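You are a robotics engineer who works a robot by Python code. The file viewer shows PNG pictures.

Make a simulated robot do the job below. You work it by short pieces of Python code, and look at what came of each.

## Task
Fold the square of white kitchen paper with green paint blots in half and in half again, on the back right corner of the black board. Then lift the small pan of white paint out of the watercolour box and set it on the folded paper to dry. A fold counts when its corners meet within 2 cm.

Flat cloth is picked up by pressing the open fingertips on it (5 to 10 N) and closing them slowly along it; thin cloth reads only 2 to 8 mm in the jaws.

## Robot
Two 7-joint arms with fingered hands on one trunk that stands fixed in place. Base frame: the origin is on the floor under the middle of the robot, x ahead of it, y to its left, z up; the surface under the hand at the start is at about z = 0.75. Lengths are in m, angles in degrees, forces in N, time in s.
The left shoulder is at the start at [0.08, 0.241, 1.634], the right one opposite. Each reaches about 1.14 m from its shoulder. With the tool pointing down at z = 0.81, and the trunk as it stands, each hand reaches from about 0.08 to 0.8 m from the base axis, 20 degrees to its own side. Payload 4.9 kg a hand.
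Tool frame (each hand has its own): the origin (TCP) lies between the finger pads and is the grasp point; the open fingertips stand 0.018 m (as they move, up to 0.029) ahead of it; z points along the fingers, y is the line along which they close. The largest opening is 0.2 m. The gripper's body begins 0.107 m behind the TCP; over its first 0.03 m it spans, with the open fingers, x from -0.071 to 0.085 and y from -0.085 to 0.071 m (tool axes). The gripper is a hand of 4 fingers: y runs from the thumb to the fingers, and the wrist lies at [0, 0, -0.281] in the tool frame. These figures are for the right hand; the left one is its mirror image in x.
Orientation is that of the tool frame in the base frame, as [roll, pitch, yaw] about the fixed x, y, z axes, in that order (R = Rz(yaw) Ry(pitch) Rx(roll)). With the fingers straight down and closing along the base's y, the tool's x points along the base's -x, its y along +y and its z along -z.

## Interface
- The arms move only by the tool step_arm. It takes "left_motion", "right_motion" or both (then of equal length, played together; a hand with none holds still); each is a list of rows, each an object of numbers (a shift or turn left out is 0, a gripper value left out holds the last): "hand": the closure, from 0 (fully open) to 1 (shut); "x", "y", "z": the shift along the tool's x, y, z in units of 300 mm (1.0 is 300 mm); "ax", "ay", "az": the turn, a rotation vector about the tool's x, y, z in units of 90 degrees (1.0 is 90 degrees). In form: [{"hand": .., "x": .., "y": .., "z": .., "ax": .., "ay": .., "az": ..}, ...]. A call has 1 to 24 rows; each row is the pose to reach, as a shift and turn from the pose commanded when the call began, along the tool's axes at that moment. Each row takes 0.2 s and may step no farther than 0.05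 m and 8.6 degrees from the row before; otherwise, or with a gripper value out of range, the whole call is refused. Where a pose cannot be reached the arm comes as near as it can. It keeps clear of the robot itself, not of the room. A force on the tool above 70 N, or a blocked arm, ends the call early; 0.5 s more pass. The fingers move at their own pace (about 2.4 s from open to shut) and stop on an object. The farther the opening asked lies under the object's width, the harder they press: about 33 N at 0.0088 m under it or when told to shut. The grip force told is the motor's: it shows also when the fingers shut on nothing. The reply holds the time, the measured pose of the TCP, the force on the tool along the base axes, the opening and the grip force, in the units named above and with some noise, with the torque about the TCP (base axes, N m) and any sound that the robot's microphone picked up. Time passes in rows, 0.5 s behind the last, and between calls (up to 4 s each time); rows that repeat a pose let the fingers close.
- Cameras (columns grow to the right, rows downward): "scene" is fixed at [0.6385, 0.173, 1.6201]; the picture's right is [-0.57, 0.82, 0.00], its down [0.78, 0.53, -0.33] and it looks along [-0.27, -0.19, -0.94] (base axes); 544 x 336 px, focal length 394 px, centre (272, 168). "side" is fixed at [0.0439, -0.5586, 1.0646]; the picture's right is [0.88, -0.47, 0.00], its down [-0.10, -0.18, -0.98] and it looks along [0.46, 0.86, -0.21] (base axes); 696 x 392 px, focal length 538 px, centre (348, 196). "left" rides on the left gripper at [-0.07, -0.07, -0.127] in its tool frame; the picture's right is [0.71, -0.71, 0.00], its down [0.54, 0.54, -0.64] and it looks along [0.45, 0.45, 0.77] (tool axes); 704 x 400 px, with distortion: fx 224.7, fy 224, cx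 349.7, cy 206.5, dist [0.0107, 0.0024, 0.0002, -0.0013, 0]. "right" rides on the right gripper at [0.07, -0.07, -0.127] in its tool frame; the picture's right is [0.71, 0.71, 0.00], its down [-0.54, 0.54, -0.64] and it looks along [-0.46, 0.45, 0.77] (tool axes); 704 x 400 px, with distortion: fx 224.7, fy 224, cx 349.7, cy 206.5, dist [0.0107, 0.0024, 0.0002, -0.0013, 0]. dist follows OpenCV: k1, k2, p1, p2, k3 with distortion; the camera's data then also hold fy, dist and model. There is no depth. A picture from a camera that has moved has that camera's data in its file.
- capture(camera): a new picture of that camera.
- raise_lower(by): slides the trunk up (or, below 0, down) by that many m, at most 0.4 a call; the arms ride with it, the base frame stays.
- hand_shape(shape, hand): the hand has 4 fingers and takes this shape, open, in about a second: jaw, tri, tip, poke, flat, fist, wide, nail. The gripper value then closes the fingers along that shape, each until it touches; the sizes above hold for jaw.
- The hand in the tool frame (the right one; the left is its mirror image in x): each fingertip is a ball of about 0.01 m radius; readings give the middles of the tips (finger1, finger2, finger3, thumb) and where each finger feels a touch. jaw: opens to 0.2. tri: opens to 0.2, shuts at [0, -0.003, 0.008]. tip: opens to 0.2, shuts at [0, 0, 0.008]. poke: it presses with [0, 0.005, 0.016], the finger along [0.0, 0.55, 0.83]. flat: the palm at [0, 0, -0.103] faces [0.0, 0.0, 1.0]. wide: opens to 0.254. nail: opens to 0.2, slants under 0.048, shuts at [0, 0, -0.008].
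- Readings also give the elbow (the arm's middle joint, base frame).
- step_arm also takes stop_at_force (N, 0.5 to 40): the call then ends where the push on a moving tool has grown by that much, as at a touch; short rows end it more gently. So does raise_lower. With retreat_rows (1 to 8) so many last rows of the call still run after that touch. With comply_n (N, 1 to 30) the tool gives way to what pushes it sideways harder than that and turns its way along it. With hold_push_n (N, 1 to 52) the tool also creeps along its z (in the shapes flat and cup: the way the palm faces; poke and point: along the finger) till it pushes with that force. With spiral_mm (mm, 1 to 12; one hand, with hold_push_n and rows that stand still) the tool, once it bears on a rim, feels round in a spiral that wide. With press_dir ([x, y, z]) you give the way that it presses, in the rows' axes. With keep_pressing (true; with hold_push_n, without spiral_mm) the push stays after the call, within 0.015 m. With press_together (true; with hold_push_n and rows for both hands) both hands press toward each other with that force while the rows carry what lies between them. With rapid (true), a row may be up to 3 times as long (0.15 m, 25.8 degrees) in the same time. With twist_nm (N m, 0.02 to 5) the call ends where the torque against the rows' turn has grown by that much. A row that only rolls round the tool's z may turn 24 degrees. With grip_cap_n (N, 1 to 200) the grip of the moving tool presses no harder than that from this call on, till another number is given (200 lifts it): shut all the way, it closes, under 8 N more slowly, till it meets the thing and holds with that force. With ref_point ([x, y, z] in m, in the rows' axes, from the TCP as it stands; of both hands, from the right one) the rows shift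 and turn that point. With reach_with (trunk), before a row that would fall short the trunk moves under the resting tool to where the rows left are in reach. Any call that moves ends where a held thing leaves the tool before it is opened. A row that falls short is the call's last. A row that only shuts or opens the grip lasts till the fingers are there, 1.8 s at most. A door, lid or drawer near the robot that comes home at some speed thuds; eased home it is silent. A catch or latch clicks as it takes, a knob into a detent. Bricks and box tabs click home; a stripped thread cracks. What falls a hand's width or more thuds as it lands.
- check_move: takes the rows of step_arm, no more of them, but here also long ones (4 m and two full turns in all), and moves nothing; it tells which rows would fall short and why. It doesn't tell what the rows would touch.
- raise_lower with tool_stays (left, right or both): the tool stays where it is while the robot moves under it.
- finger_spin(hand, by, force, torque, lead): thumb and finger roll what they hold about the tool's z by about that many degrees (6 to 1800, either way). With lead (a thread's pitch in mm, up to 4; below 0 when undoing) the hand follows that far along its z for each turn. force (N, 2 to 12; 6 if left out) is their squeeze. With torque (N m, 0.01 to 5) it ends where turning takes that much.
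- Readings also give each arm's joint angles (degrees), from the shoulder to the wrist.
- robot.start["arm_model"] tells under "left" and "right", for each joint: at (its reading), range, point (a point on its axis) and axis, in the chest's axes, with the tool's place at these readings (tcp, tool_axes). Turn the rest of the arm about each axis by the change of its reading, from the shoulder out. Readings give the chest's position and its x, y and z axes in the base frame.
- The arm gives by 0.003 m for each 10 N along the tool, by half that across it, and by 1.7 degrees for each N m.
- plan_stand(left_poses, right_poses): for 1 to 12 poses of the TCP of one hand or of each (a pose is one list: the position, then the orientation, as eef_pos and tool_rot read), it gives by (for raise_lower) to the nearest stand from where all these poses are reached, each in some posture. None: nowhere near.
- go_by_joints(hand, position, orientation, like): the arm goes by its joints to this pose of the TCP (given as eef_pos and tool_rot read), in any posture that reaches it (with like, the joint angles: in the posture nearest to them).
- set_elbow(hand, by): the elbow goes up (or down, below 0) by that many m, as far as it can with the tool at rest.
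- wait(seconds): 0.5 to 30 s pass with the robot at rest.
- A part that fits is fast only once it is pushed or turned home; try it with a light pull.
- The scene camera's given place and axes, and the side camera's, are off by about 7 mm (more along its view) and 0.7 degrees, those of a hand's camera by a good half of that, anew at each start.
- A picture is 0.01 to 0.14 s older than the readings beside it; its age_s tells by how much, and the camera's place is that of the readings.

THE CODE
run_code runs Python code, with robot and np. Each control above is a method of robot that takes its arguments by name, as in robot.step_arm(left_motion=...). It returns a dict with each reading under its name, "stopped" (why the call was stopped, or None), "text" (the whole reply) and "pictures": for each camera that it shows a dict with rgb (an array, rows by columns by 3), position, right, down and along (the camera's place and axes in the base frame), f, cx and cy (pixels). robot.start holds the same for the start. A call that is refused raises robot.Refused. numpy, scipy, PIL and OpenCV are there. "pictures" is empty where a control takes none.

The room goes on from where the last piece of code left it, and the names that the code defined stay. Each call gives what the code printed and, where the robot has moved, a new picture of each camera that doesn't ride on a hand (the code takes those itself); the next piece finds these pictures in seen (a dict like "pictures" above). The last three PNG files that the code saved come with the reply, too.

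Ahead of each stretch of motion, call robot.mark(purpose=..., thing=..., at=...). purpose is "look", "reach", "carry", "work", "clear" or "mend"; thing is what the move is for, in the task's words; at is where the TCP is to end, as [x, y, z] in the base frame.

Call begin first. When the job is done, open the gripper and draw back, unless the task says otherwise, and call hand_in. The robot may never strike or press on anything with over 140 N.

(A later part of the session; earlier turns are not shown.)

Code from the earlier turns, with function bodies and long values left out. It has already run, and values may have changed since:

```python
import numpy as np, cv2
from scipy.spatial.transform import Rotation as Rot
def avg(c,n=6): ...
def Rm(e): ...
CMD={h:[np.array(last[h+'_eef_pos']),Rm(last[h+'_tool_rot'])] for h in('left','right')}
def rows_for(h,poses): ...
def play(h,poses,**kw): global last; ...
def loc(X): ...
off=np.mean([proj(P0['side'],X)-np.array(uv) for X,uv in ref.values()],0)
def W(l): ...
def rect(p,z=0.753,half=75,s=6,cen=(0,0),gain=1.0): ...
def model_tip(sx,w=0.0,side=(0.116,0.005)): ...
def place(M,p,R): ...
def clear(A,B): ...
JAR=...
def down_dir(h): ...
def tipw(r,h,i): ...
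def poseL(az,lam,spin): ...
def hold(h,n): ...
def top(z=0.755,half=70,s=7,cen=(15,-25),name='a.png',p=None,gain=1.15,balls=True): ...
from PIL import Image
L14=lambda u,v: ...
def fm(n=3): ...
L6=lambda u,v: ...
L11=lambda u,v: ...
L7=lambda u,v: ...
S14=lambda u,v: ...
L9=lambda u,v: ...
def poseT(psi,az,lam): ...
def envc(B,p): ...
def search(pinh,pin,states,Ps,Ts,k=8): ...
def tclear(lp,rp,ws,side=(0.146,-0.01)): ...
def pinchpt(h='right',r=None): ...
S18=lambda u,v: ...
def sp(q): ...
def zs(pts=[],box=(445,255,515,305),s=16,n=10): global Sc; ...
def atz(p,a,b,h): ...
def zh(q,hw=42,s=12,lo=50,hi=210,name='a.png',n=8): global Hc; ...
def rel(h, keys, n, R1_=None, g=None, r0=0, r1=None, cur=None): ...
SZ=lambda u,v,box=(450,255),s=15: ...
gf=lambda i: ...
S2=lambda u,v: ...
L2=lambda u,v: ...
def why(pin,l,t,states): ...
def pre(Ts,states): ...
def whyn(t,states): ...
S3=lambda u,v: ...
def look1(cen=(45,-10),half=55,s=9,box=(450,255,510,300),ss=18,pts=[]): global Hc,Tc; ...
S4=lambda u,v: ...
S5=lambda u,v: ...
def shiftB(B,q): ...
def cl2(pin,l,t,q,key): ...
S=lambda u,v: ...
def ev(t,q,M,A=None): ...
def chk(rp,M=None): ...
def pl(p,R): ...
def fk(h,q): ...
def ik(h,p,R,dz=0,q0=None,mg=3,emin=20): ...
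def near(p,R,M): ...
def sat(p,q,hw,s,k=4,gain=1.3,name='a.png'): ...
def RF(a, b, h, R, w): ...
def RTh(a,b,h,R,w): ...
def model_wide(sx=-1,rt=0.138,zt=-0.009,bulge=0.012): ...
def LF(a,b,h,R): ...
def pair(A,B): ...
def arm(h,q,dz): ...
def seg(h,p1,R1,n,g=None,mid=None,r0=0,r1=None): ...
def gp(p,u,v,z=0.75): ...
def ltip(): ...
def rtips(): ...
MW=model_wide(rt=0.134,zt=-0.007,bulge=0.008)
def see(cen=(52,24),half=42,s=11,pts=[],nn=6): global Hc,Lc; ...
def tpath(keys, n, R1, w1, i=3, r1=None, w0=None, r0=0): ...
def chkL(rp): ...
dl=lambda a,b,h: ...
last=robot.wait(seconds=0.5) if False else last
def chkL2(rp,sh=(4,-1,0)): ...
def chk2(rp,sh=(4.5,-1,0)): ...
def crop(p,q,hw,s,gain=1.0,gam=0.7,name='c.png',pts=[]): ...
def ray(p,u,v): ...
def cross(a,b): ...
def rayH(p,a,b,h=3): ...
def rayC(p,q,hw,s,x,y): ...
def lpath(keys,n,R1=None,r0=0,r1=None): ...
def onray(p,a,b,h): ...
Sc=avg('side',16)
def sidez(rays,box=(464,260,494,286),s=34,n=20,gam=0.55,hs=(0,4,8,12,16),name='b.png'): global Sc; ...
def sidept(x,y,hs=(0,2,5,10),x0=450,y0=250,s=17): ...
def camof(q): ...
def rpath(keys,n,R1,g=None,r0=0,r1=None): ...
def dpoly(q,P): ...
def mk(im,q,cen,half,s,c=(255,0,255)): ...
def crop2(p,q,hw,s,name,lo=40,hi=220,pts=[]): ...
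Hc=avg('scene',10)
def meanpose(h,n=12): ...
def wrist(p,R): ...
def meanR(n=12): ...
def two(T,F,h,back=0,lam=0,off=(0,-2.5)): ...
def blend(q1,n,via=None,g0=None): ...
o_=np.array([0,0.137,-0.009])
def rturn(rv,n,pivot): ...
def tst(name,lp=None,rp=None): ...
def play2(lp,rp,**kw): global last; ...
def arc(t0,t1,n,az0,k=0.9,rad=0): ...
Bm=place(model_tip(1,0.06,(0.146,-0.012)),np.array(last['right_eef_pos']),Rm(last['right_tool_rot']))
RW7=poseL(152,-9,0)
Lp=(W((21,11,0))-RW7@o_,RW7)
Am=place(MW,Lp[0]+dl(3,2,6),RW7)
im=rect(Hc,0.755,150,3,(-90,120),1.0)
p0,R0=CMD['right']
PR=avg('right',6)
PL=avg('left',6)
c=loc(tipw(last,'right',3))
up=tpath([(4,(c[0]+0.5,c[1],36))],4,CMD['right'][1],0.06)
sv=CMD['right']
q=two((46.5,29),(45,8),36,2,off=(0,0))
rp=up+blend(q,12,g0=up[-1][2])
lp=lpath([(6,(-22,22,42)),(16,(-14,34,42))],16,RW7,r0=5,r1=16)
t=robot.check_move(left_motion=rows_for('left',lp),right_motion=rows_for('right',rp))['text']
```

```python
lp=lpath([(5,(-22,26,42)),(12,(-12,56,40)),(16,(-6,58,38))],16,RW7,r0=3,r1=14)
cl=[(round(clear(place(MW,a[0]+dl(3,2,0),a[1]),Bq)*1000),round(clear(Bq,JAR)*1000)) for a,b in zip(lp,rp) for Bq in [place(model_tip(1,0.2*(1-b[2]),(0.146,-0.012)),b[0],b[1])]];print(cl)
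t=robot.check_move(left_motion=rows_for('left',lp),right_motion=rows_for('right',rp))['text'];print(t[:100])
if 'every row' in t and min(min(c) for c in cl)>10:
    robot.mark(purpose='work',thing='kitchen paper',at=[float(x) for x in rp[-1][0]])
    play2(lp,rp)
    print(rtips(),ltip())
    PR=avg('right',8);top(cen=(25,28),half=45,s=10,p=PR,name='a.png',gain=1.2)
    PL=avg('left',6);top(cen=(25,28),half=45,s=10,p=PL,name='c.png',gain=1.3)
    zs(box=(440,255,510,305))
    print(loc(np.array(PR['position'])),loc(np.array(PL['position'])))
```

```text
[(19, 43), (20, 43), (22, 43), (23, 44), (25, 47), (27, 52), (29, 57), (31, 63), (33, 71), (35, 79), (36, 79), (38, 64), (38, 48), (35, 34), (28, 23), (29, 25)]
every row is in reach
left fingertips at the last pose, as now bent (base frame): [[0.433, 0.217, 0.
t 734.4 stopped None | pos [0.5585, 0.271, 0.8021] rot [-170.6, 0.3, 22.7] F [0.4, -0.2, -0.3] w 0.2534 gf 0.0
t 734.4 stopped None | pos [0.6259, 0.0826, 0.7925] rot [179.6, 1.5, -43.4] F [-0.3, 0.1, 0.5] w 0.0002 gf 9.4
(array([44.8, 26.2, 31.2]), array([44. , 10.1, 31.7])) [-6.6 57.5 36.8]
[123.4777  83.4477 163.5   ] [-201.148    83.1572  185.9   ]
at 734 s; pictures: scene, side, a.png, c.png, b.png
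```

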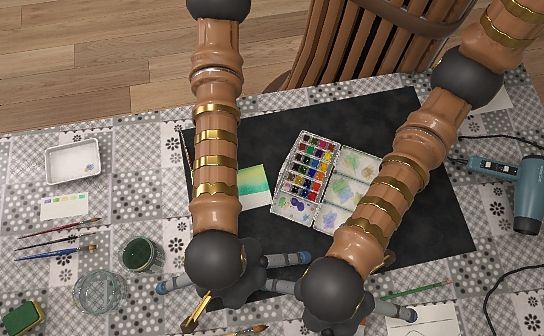

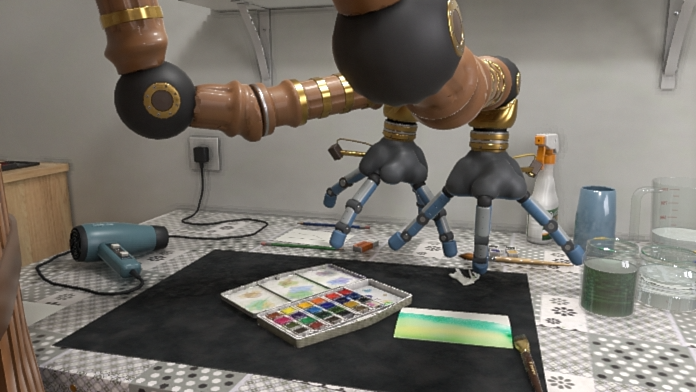

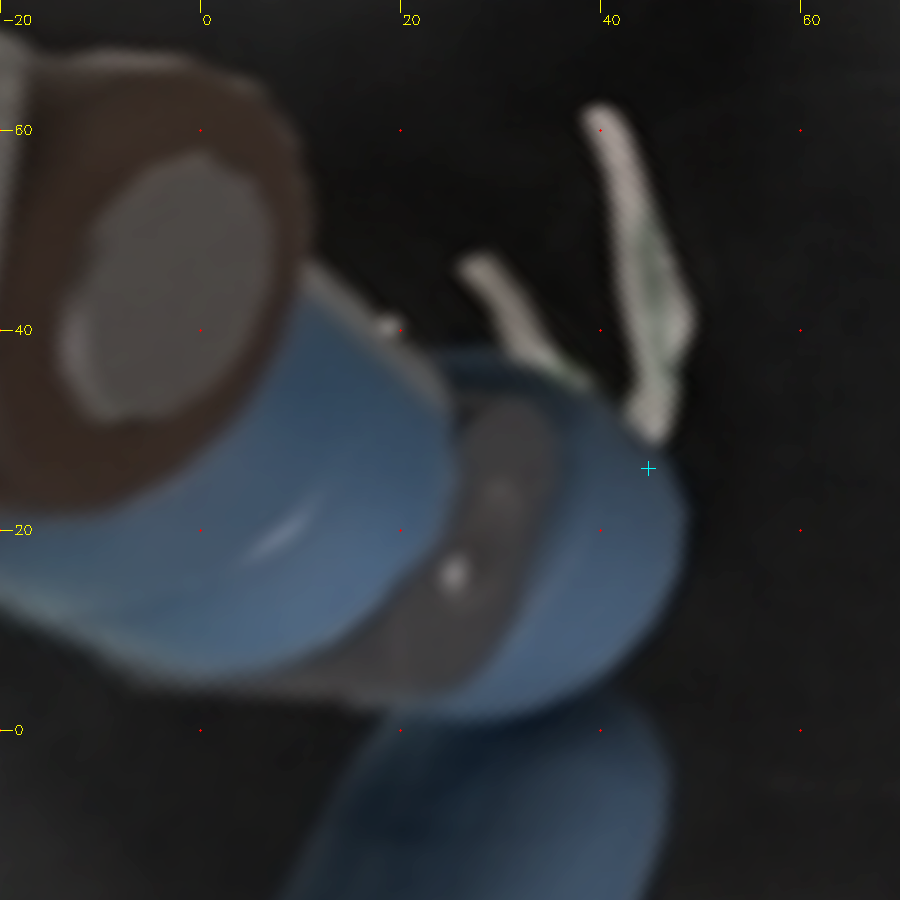

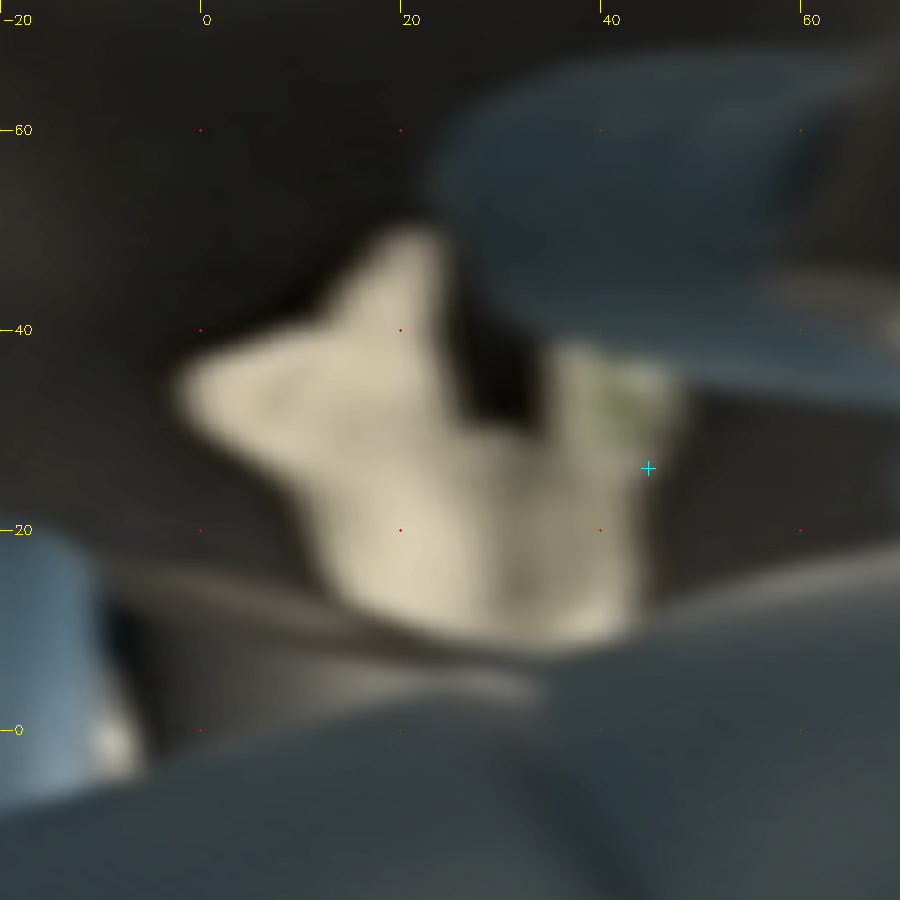

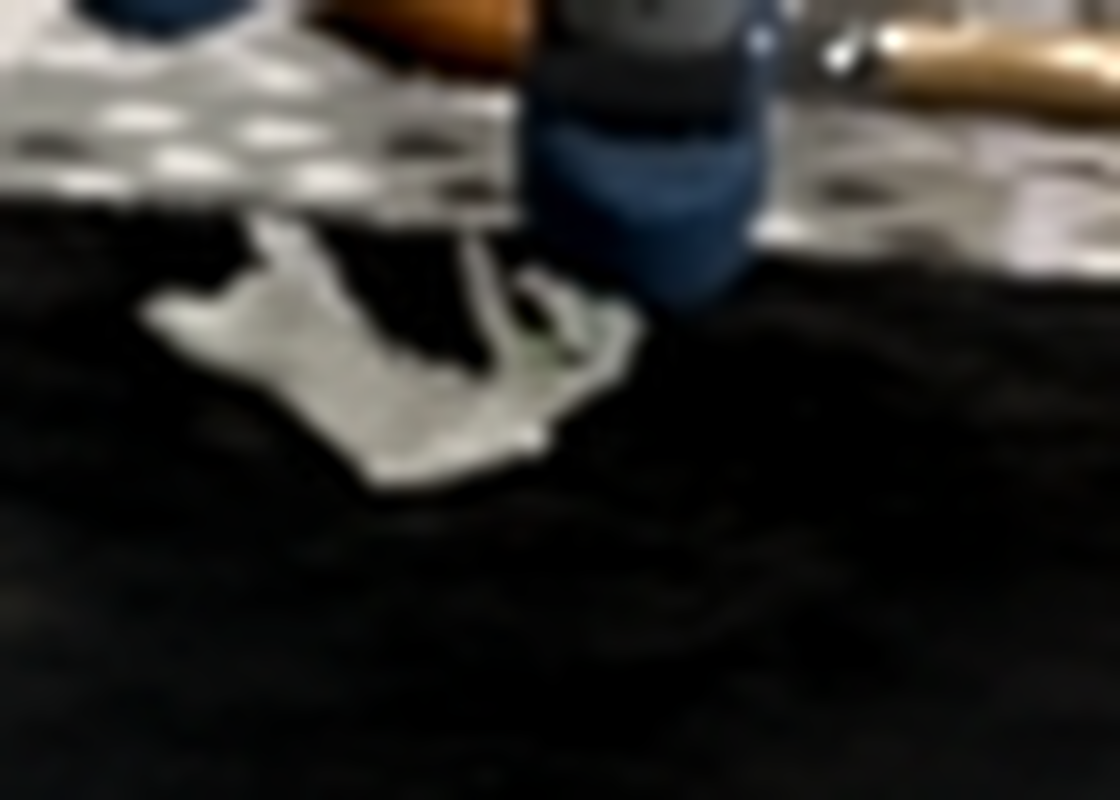

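```python
def sray(x,y,box=(440,255),s=16): return ray(Sc,box[0]+x/s-0.5+off[0],box[1]+y/s-0.5+off[1])
def onh(r,h): o,d=r;return np.round(loc(o+d*(0.752+h/1000-o[2])/d[2]),1)
def one2(r,v):
    o,d=r;a=loc(o);b=loc(o+d);return np.round(a+(b-a)*(v-a[1])/(b[1]-a[1]),1)
for n,(x,y),h in [('O',(385,488),1.5),('lobe',(543,442),3),('belly',(640,322),4),('v1',(145,312),5),('D',(528,274),3)]: print(n,onh(sray(x,y),h))
print('D',cross(sray(528,274),rayH(PR,40,62)));print('C',cross(sray(470,236),rayH(PR,27.5,47)));print('belly',cross(sray(640,322),rayH(PR,49,41)))
print('A',cross(sray(262,222),rayH(PL,21.5,50)));print('v1',cross(sray(145,312),rayH(PL,-1.5,34)));print('lobe',one2(sray(543,442),8),'f2',one2(sray(645,200),8),'green',one2(sray(540,355),31), 'edge',one2(sray(575,395),22))
print(off)
```

```text
O [19.8 -9.6  1.5]
lobe [35.5  2.7  3. ]
belly [46.2 38.2  4. ]
v1 [-4.7 28.4  5. ]
D [35.2 54.2  3. ]
D (array([35.5, 62. ,  0.3]), array([38. , 61.5, -0.9]))
C (array([28.7, 48.5,  8.8]), array([30.4, 48.1,  7.9]))
belly (array([46.4, 41.2,  3. ]), array([48.6, 40.8,  2.1]))
A (array([ 7. , 50.4,  8.2]), array([10.4, 51.7, 12.1]))
v1 (array([-4.8, 33.9,  3.1]), array([-3.2, 34.4,  4.6]))
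lobe [35.7  8.   1.1] f2 [44.5  8.  27.5] green [35.9 31.   2.2] edge [39.2 22.   1.3]
[-2.2872 -3.7751]
at 734 s; pictures: none, as the robot has not moved
```

```python
print([l for l in last['text'].split('\n') if 'allow' in l])
p0,R0=CMD['right']
dRz=lambda a: Rot.from_rotvec([0,0,np.radians(a)]).as_matrix()
rp=[(p0+dl(-4,-1.3,-2),dRz(-2)@R0,None),(p0+dl(-8,-2.6,-7),dRz(-4)@R0,None),(p0+dl(-9.4,-3,-13),dRz(-5.5)@R0,None),(p0+dl(-9.6,-3.1,-17),dRz(-5.5)@R0,None)]
lp=lpath([(4,(4,48,30))],4)
cl=[(round(clear(place(MW,a[0]+dl(3,2,0),a[1]),Bq)*1000),round(clear(Bq,JAR)*1000)) for a,b in zip(lp,rp) for Bq in [place(model_tip(1,0,(0.146,-0.012)),b[0],b[1])]];print(cl)
t=robot.check_move(left_motion=rows_for('left',lp+lp[-1:]),right_motion=rows_for('right',rp+[(rp[-1][0]+dl(-12,-17,-3),rp[-1][1],None)]))['text'];print(t[:250])
if 'every row' in t and min(min(c) for c in cl)>5:
    robot.mark(purpose='work',thing='kitchen paper',at=[float(x) for x in rp[-1][0]])
    play2(lp,rp)
    play('right',hold('right',5),hold_push_n=20,press_dir=down_dir('right'),keep_pressing=True)
    print(rtips(),ltip(),last['right_torque'])
    PR=avg('right',8);top(cen=(25,28),half=45,s=10,p=PR,name='a.png',gain=1.2)
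    PL=avg('left',6);top(cen=(25,28),half=45,s=10,p=PL,name='c.png',gain=1.3)
    zs(box=(440,255,510,305))
    print(loc(np.array(PR['position'])),loc(np.array(PL['position'])))
```

```text
["left joints allow a turn about the tool's z of: [100.0, -240.0]", "right joints allow a turn about the tool's z of: [0.0, -360.0]"]
[(26, 21), (22, 20), (18, 17), (15, 16)]
every row is in reach
left fingertips at the last pose, as now bent (base frame): [[0.434, 0.203, 0.804], [0.613, 0.131, 0.78], [0.687, 0.308, 0.802], [0.509, 0.38, 0.828]]
right fingertips at the last pose, as now bent (base frame): [[0.693, -0.03, 
t 735.7 stopped None | pos [0.5603, 0.2579, 0.794] rot [-170.5, 0.3, 22.7] F [1.2, -0.1, 0.0] w 0.2534 gf 0.1
t 735.7 stopped None | pos [0.6172, 0.0866, 0.7747] rot [179.7, 1.5, -49.1] F [0.0, 0.7, -0.7] w 0.0002 gf 9.0
t 736.8 stopped None | pos [0.6183, 0.0868, 0.7718] rot [179.9, 1.6, -49.0] F [-2.5, -1.1, 22.0] w 0.0002 gf 8.8
(array([36.6, 22.2, 12. ]), array([35.2,  9.3, 11.5])) [ 2.9 47.6 28.7] [0.0, 0.08, 0.03]
[119.1158  71.73   144.2   ] [-191.6225   73.8969  179.1   ]
at 737 s; pictures: scene, side, a.png, c.png, b.png
```

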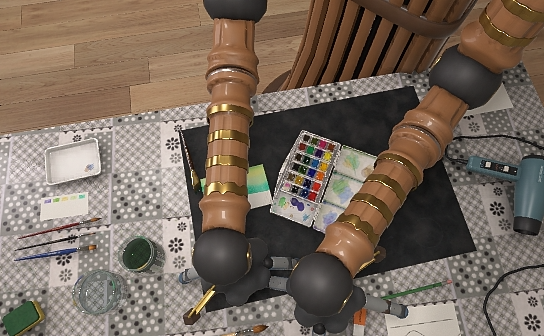

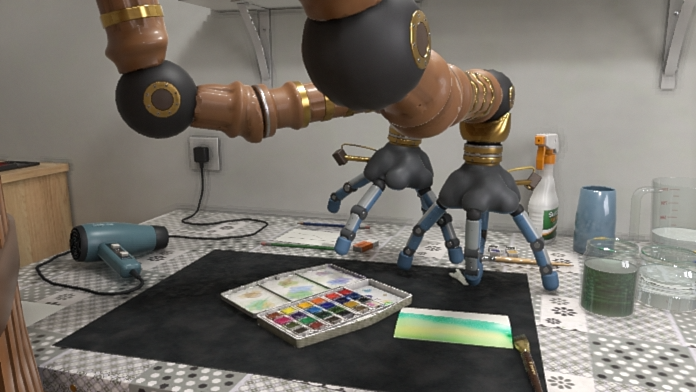

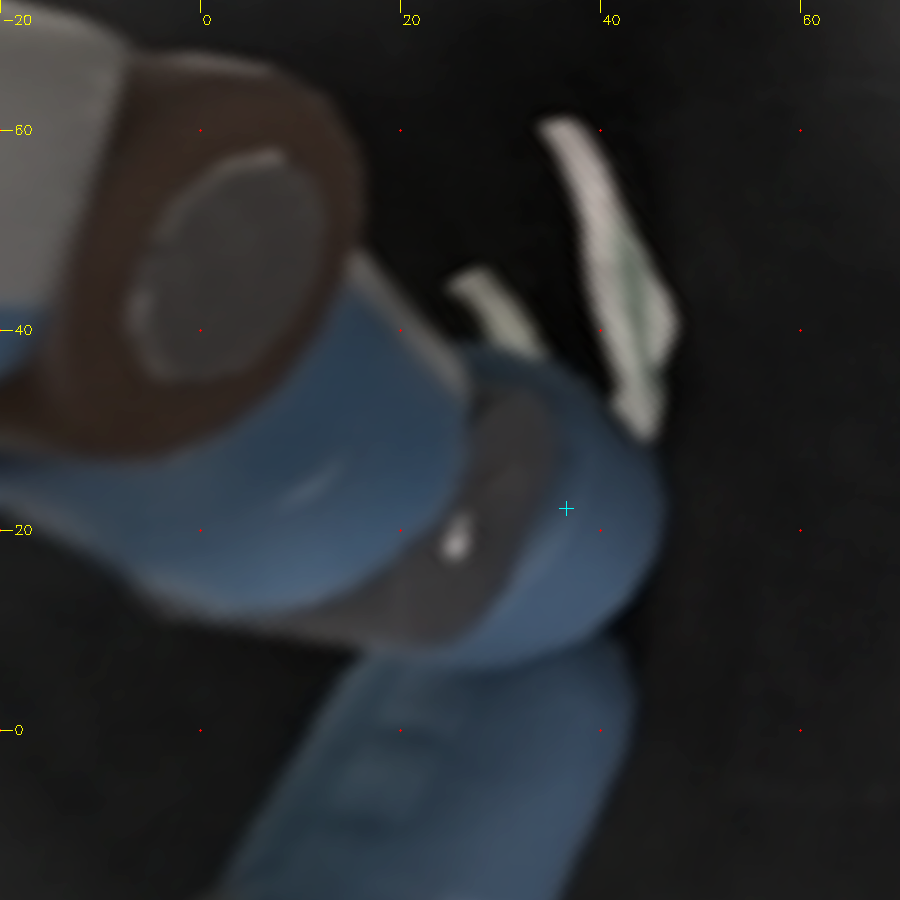

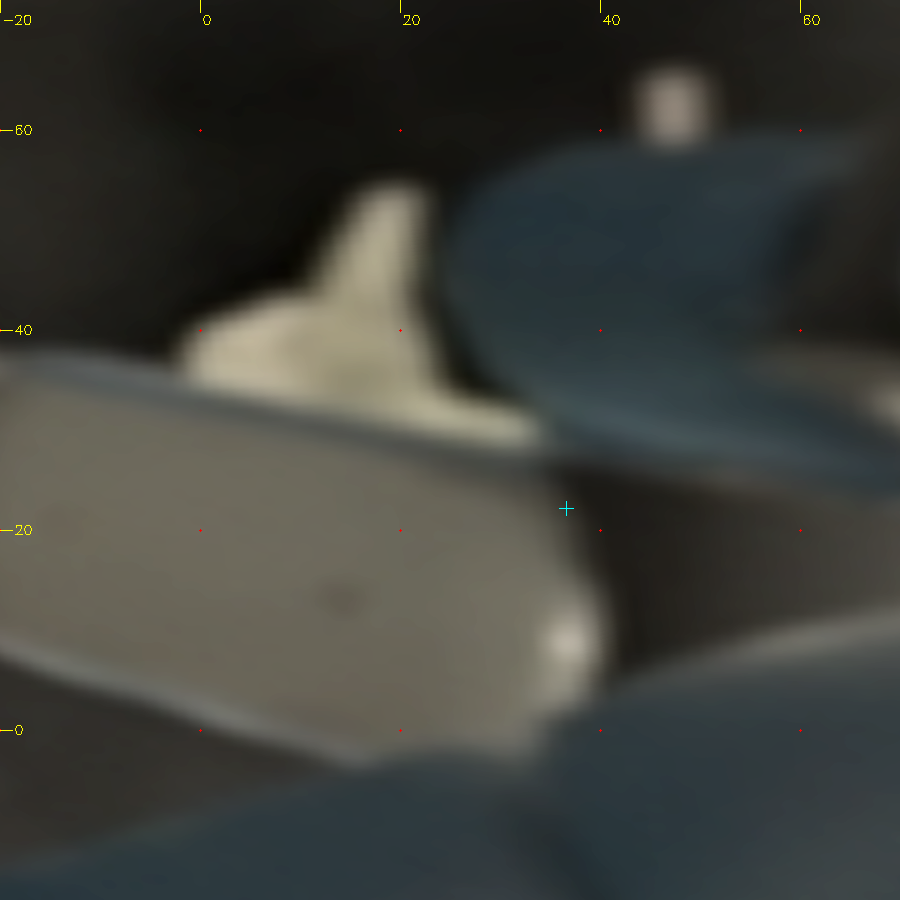

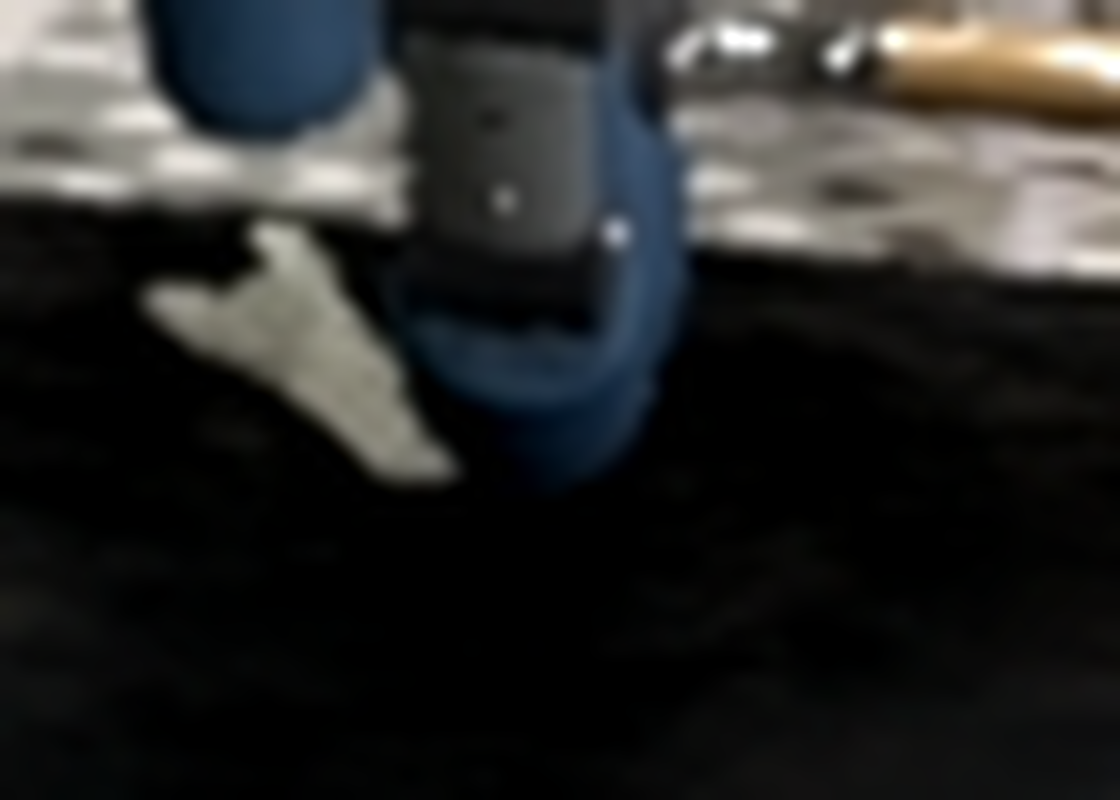

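```python
lp=lpath([(2,(8.5,40,28)),(4,(9.3,38.4,18)),(5,(9.3,38.6,13)),(8,(7.1,39.8,-2))],8)
print([round(clear(place(MW,a[0]+dl(5,0,0),a[1]),place(model_tip(1,0,(0.146,-0.012)),np.array(last['right_eef_pos']),Rm(last['right_tool_rot'])))*1000) for a in lp])
play('left',lp)
print(ltip(),last['left_ft_force'],[loc(tipw(last,'left',i)).round(0) for i in range(4)])
p0,R0=CMD['right']
rp=[(p0+dl(0,0,8),R0,None),(p0+dl(0,0,14),R0,None),(p0+dl(-1,4,15),R0,None),(p0+dl(-1.7,6.5,12),R0,None),(p0+dl(-1.7,6.5,7),R0,None)]
play('right',rp)
print(rtips())
PR=avg('right',8);top(cen=(25,28),half=45,s=10,p=PR,name='a.png',gain=1.2)
PL=avg('left',6);top(cen=(25,28),half=45,s=10,p=PL,name='c.png',gain=1.3)
zs(box=(440,255,510,305))
```

```text
[7, 5, 4, 4, 4, 5, 6, 7]
t 738.9 stopped None | pos [0.5581, 0.2479, 0.7685] rot [-173.4, 0.1, 22.4] F [-2.3, 2.8, 11.9] w 0.2534 gf 0.0
[ 7.7 37.4  9.5] [-2.3, 2.8, 11.9] [array([-178.,  -18.,   26.]), array([ 8., 37., 10.]), array([-47., 224.,  25.]), array([-231.,  167.,   44.])]
t 740.6 stopped None | pos [0.6191, 0.091, 0.7724] rot [179.8, 1.5, -49.0] F [-1.1, -1.0, 5.3] w 0.0002 gf 9.1
(array([34.6, 25.9, 12.6]), array([33.2, 13.1, 12.1]))
at 741 s; pictures: scene, side, a.png, c.png, b.png
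```

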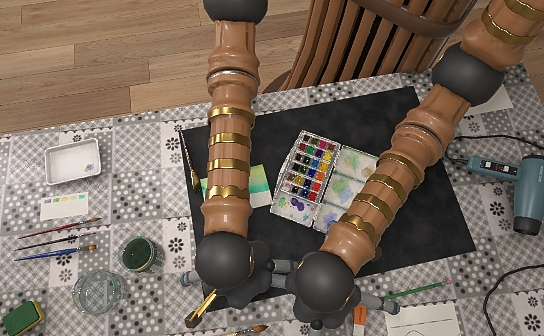

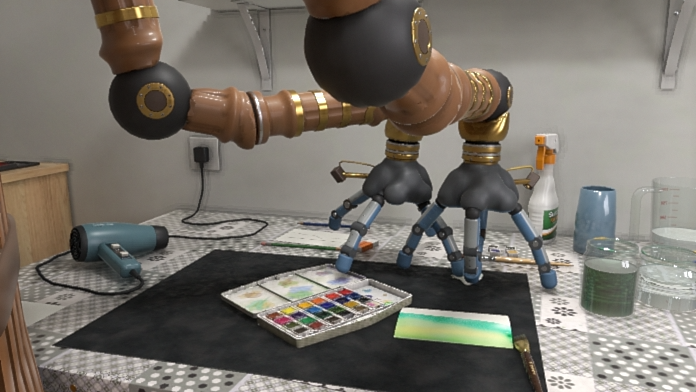

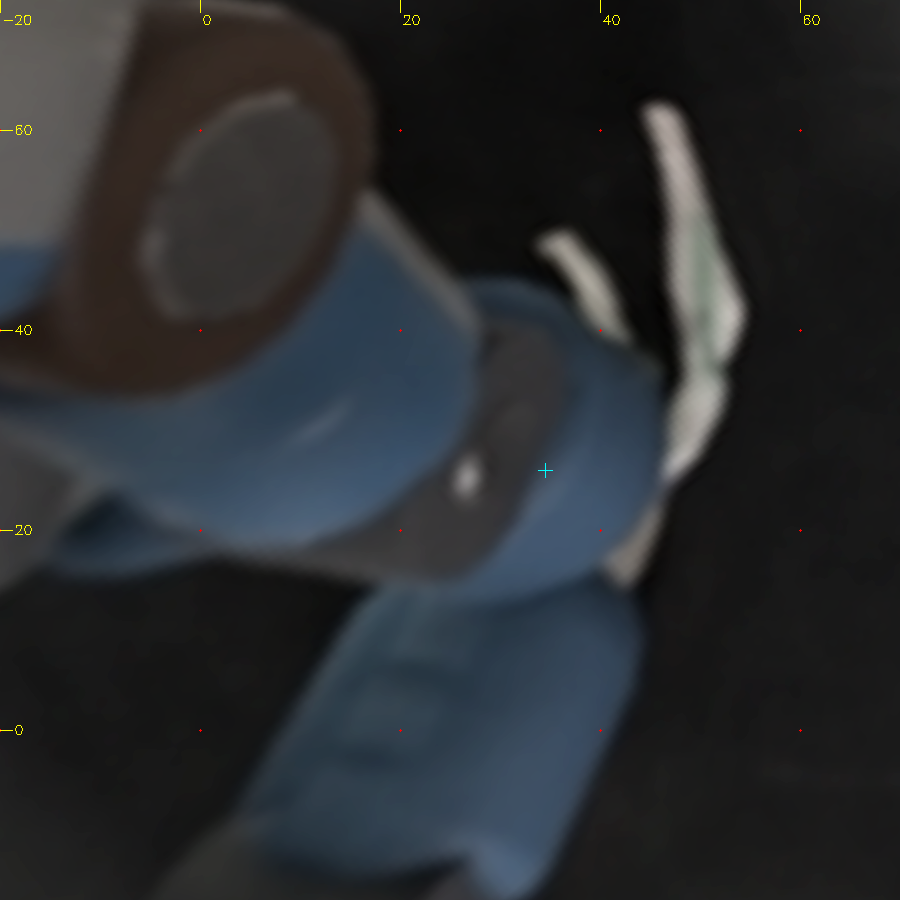

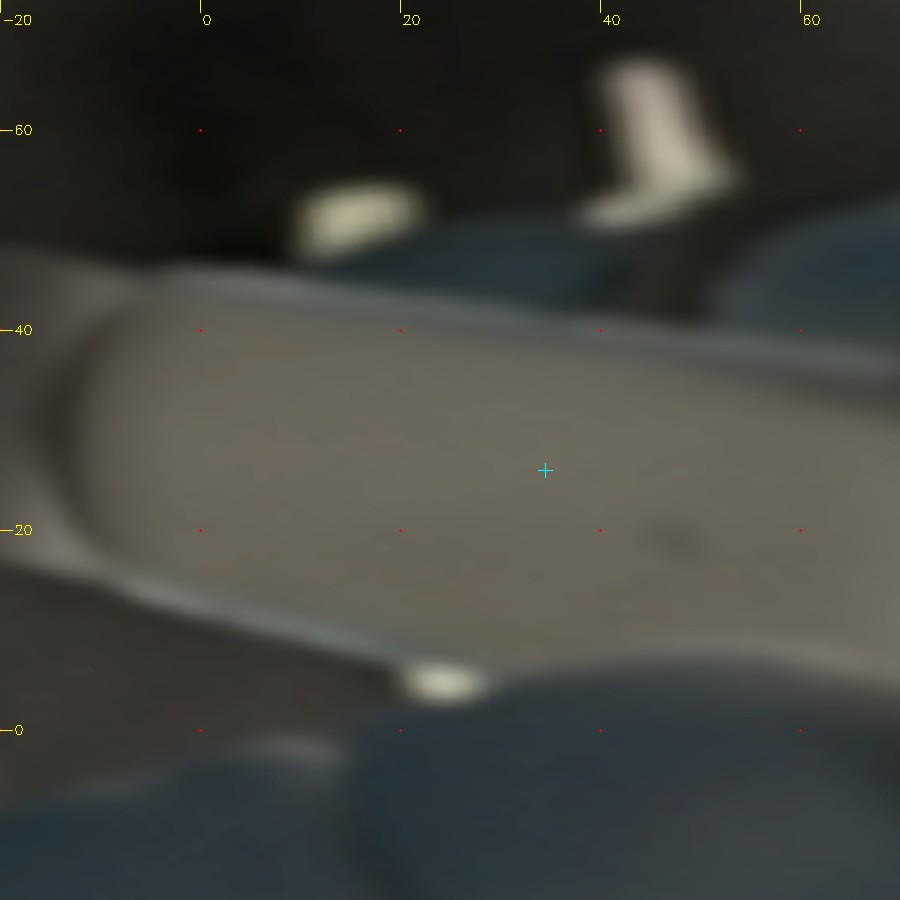

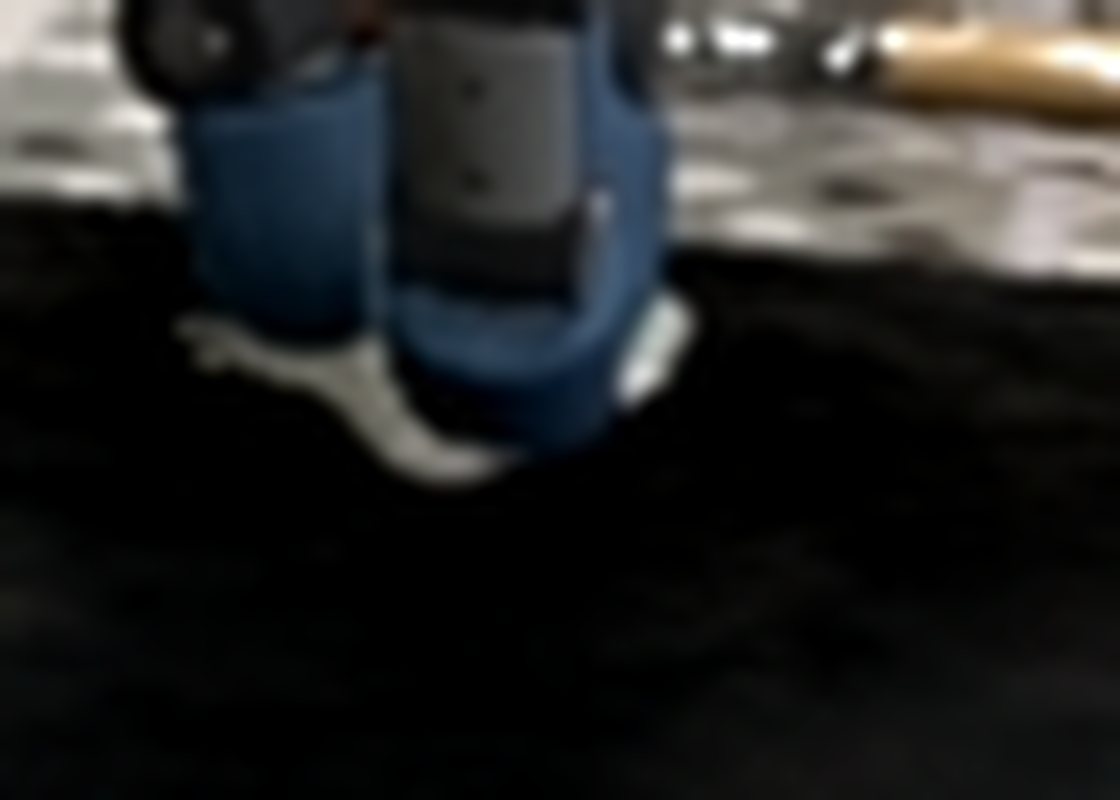

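```python
p0,R0=CMD['right']
rp=[(p0+dl(0,0,6),R0,None),(p0+dl(0.5,0,11),R0,None),(p0+dl(4.5,0,12),R0,None),(p0+dl(6.8,0.3,8),R0,None),(p0+dl(6.8,0.3,4.5),R0,None)]
print(chk2(rp,(5,0,0)))
play('right',rp)
print(rtips(),ltip(),last['left_ft_force'])
PR=avg('right',8);top(cen=(25,28),half=45,s=10,p=PR,name='a.png',gain=1.2)
PL=avg('left',6);top(cen=(25,28),half=45,s=10,p=PL,name='c.png',gain=1.3)
zs(box=(440,255,510,305))
```

```text
[(3, 26), (4, 25), (5, 23), (5, 23), (4, 22)]
t 742.3 stopped None | pos [0.6254, 0.0893, 0.7747] rot [179.8, 1.6, -49.0] F [-0.1, -0.1, -0.4] w 0.0002 gf 8.9
(array([40.5, 28.6, 14.9]), array([39.1, 15.8, 14.4])) [ 9.5 38.7  9.1] [-0.5, -1.6, 11.7]
at 743 s; pictures: scene, side, a.png, c.png, b.png
```

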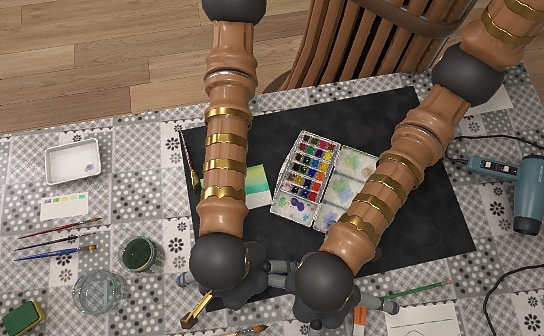

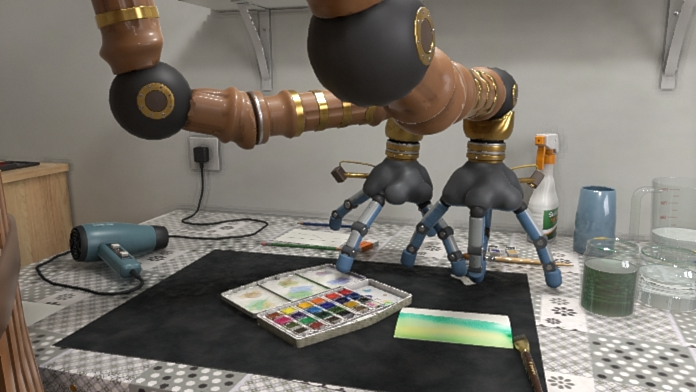

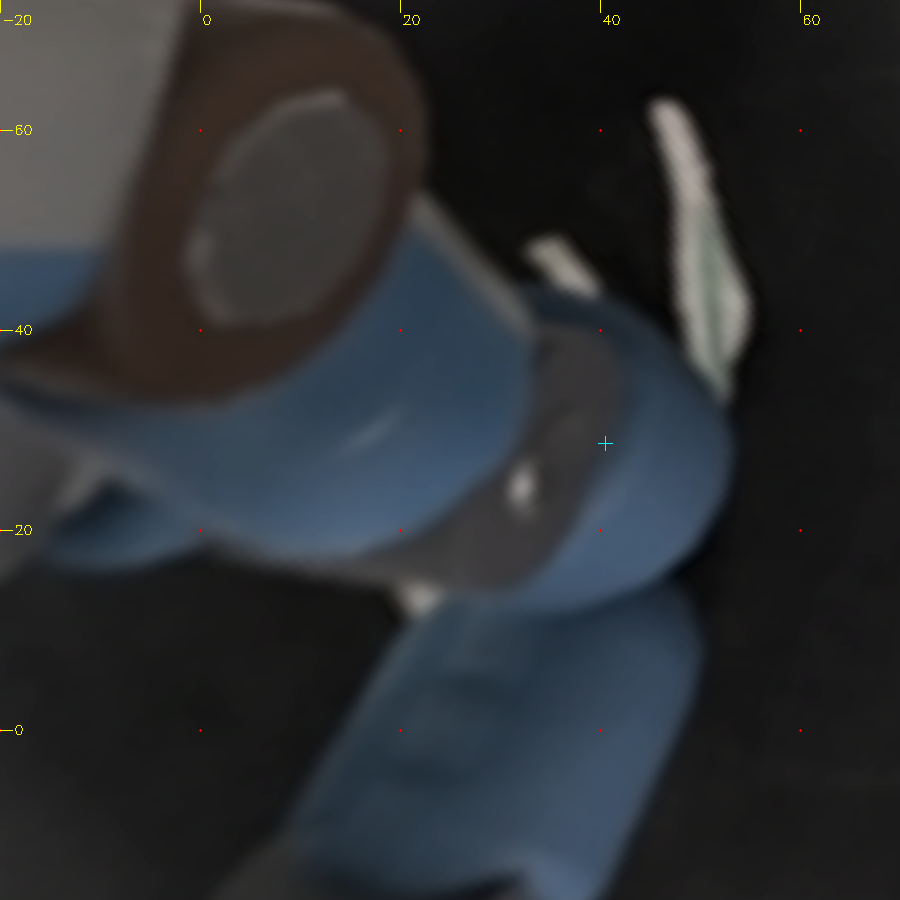

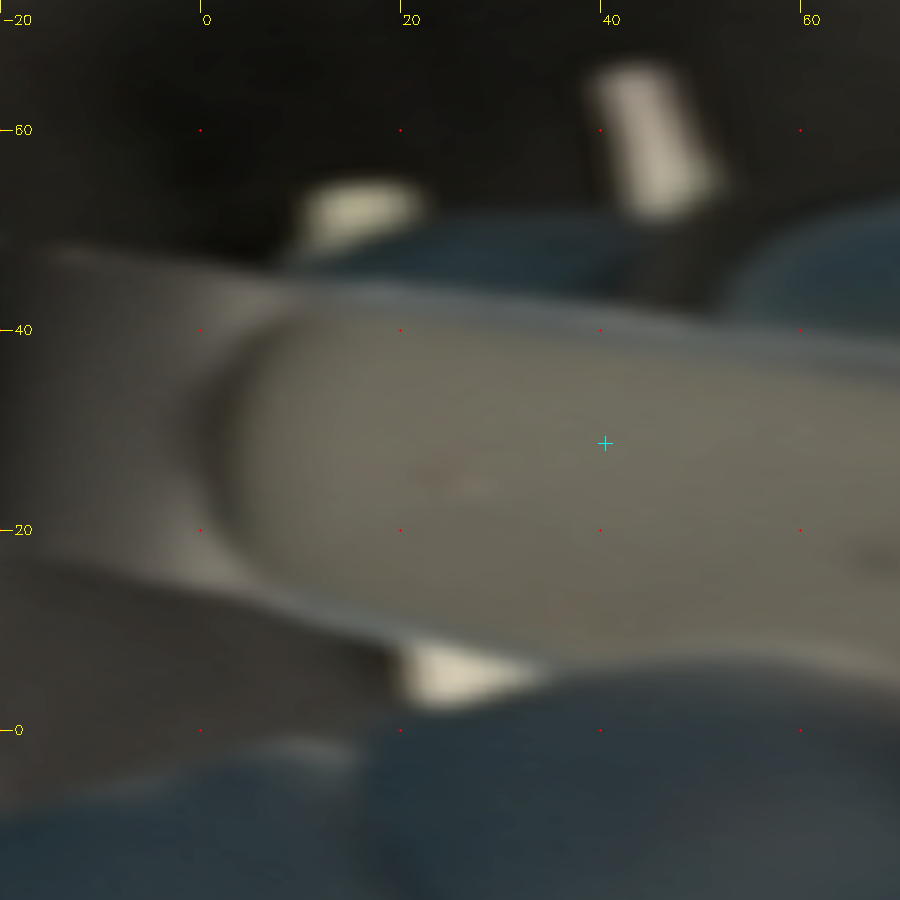

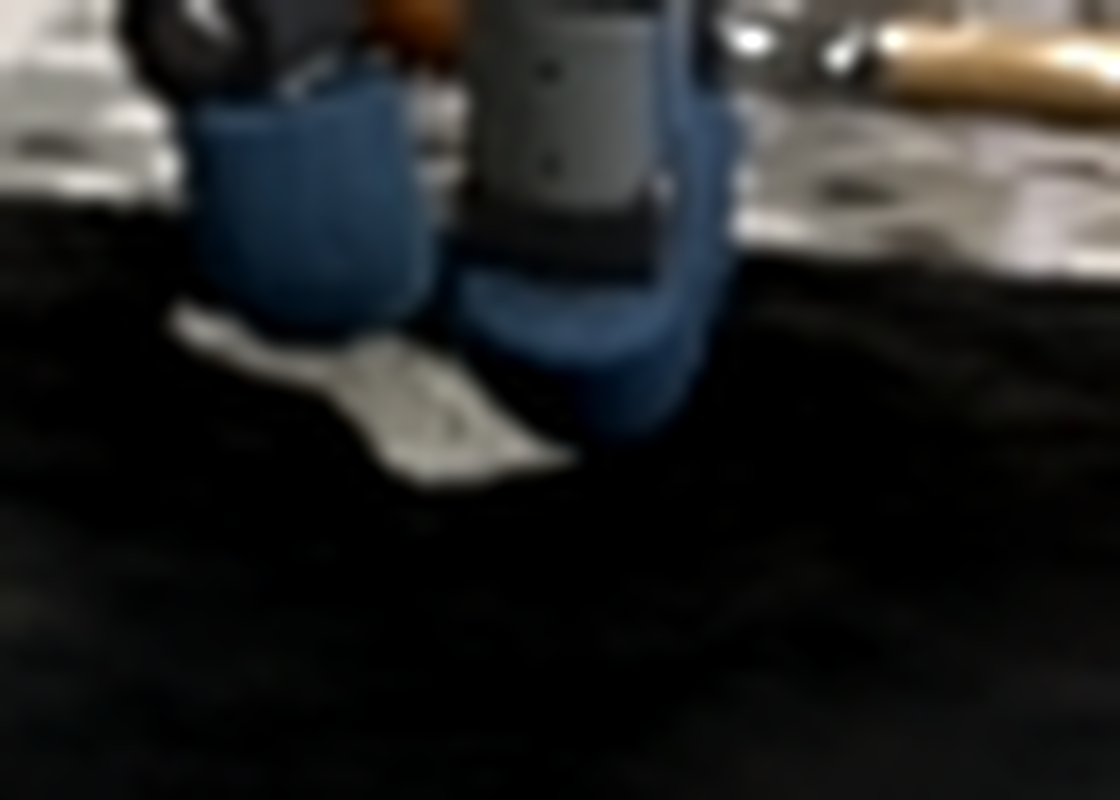

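```python
p0,R0=CMD['right']
play('right',[(p0+dl(-2,0,0.5),R0,None),(p0+dl(-3.3,0.3,-1),R0,None)])
play('right',hold('right',4),hold_push_n=20,press_dir=down_dir('right'))
print(rtips(),last['right_torque'])
PR0=avg('right',4);top(cen=(25,28),half=45,s=10,p=PR0,name='c.png',gain=1.2)
p0,R0=CMD['right']
rp=[(p0+dl(-8*j/7,-10.5*j/7,0),R0,None) for j in range(1,8)]
play('right',rp,hold_push_n=20,press_dir=down_dir('right'),keep_pressing=True)
print(rtips(),ltip(),last['left_ft_force'],last['right_torque'])
PR=avg('right',8);top(cen=(25,28),half=45,s=10,p=PR,name='a.png',gain=1.2)
zs(box=(440,255,510,305))
```

```text
t 743.5 stopped None | pos [0.6232, 0.0896, 0.7728] rot [179.8, 1.5, -49.0] F [-0.6, -0.2, 0.0] w 0.0002 gf 9.0
t 744.7 stopped None | pos [0.6229, 0.0905, 0.7727] rot [179.8, 1.5, -49.0] F [-4.3, -2.1, 24.9] w 0.0002 gf 8.9
(array([37.9, 28. , 12.9]), array([36.5, 15.1, 12.4])) [-0.04, 0.16, -0.02]
t 746.7 stopped None | pos [0.6165, 0.0889, 0.7715] rot [-179.3, 1.3, -49.1] F [7.7, 1.5, 19.8] w 0.0002 gf 8.8
(array([34.3, 23.5, 11.6]), array([31.2, 11.2, 10.9])) [ 8.6 37.   7.8] [-0.8, -0.3, 12.3] [0.03, -0.16, -0.02]
at 747 s; pictures: scene, side, c.png, a.png, b.png
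```

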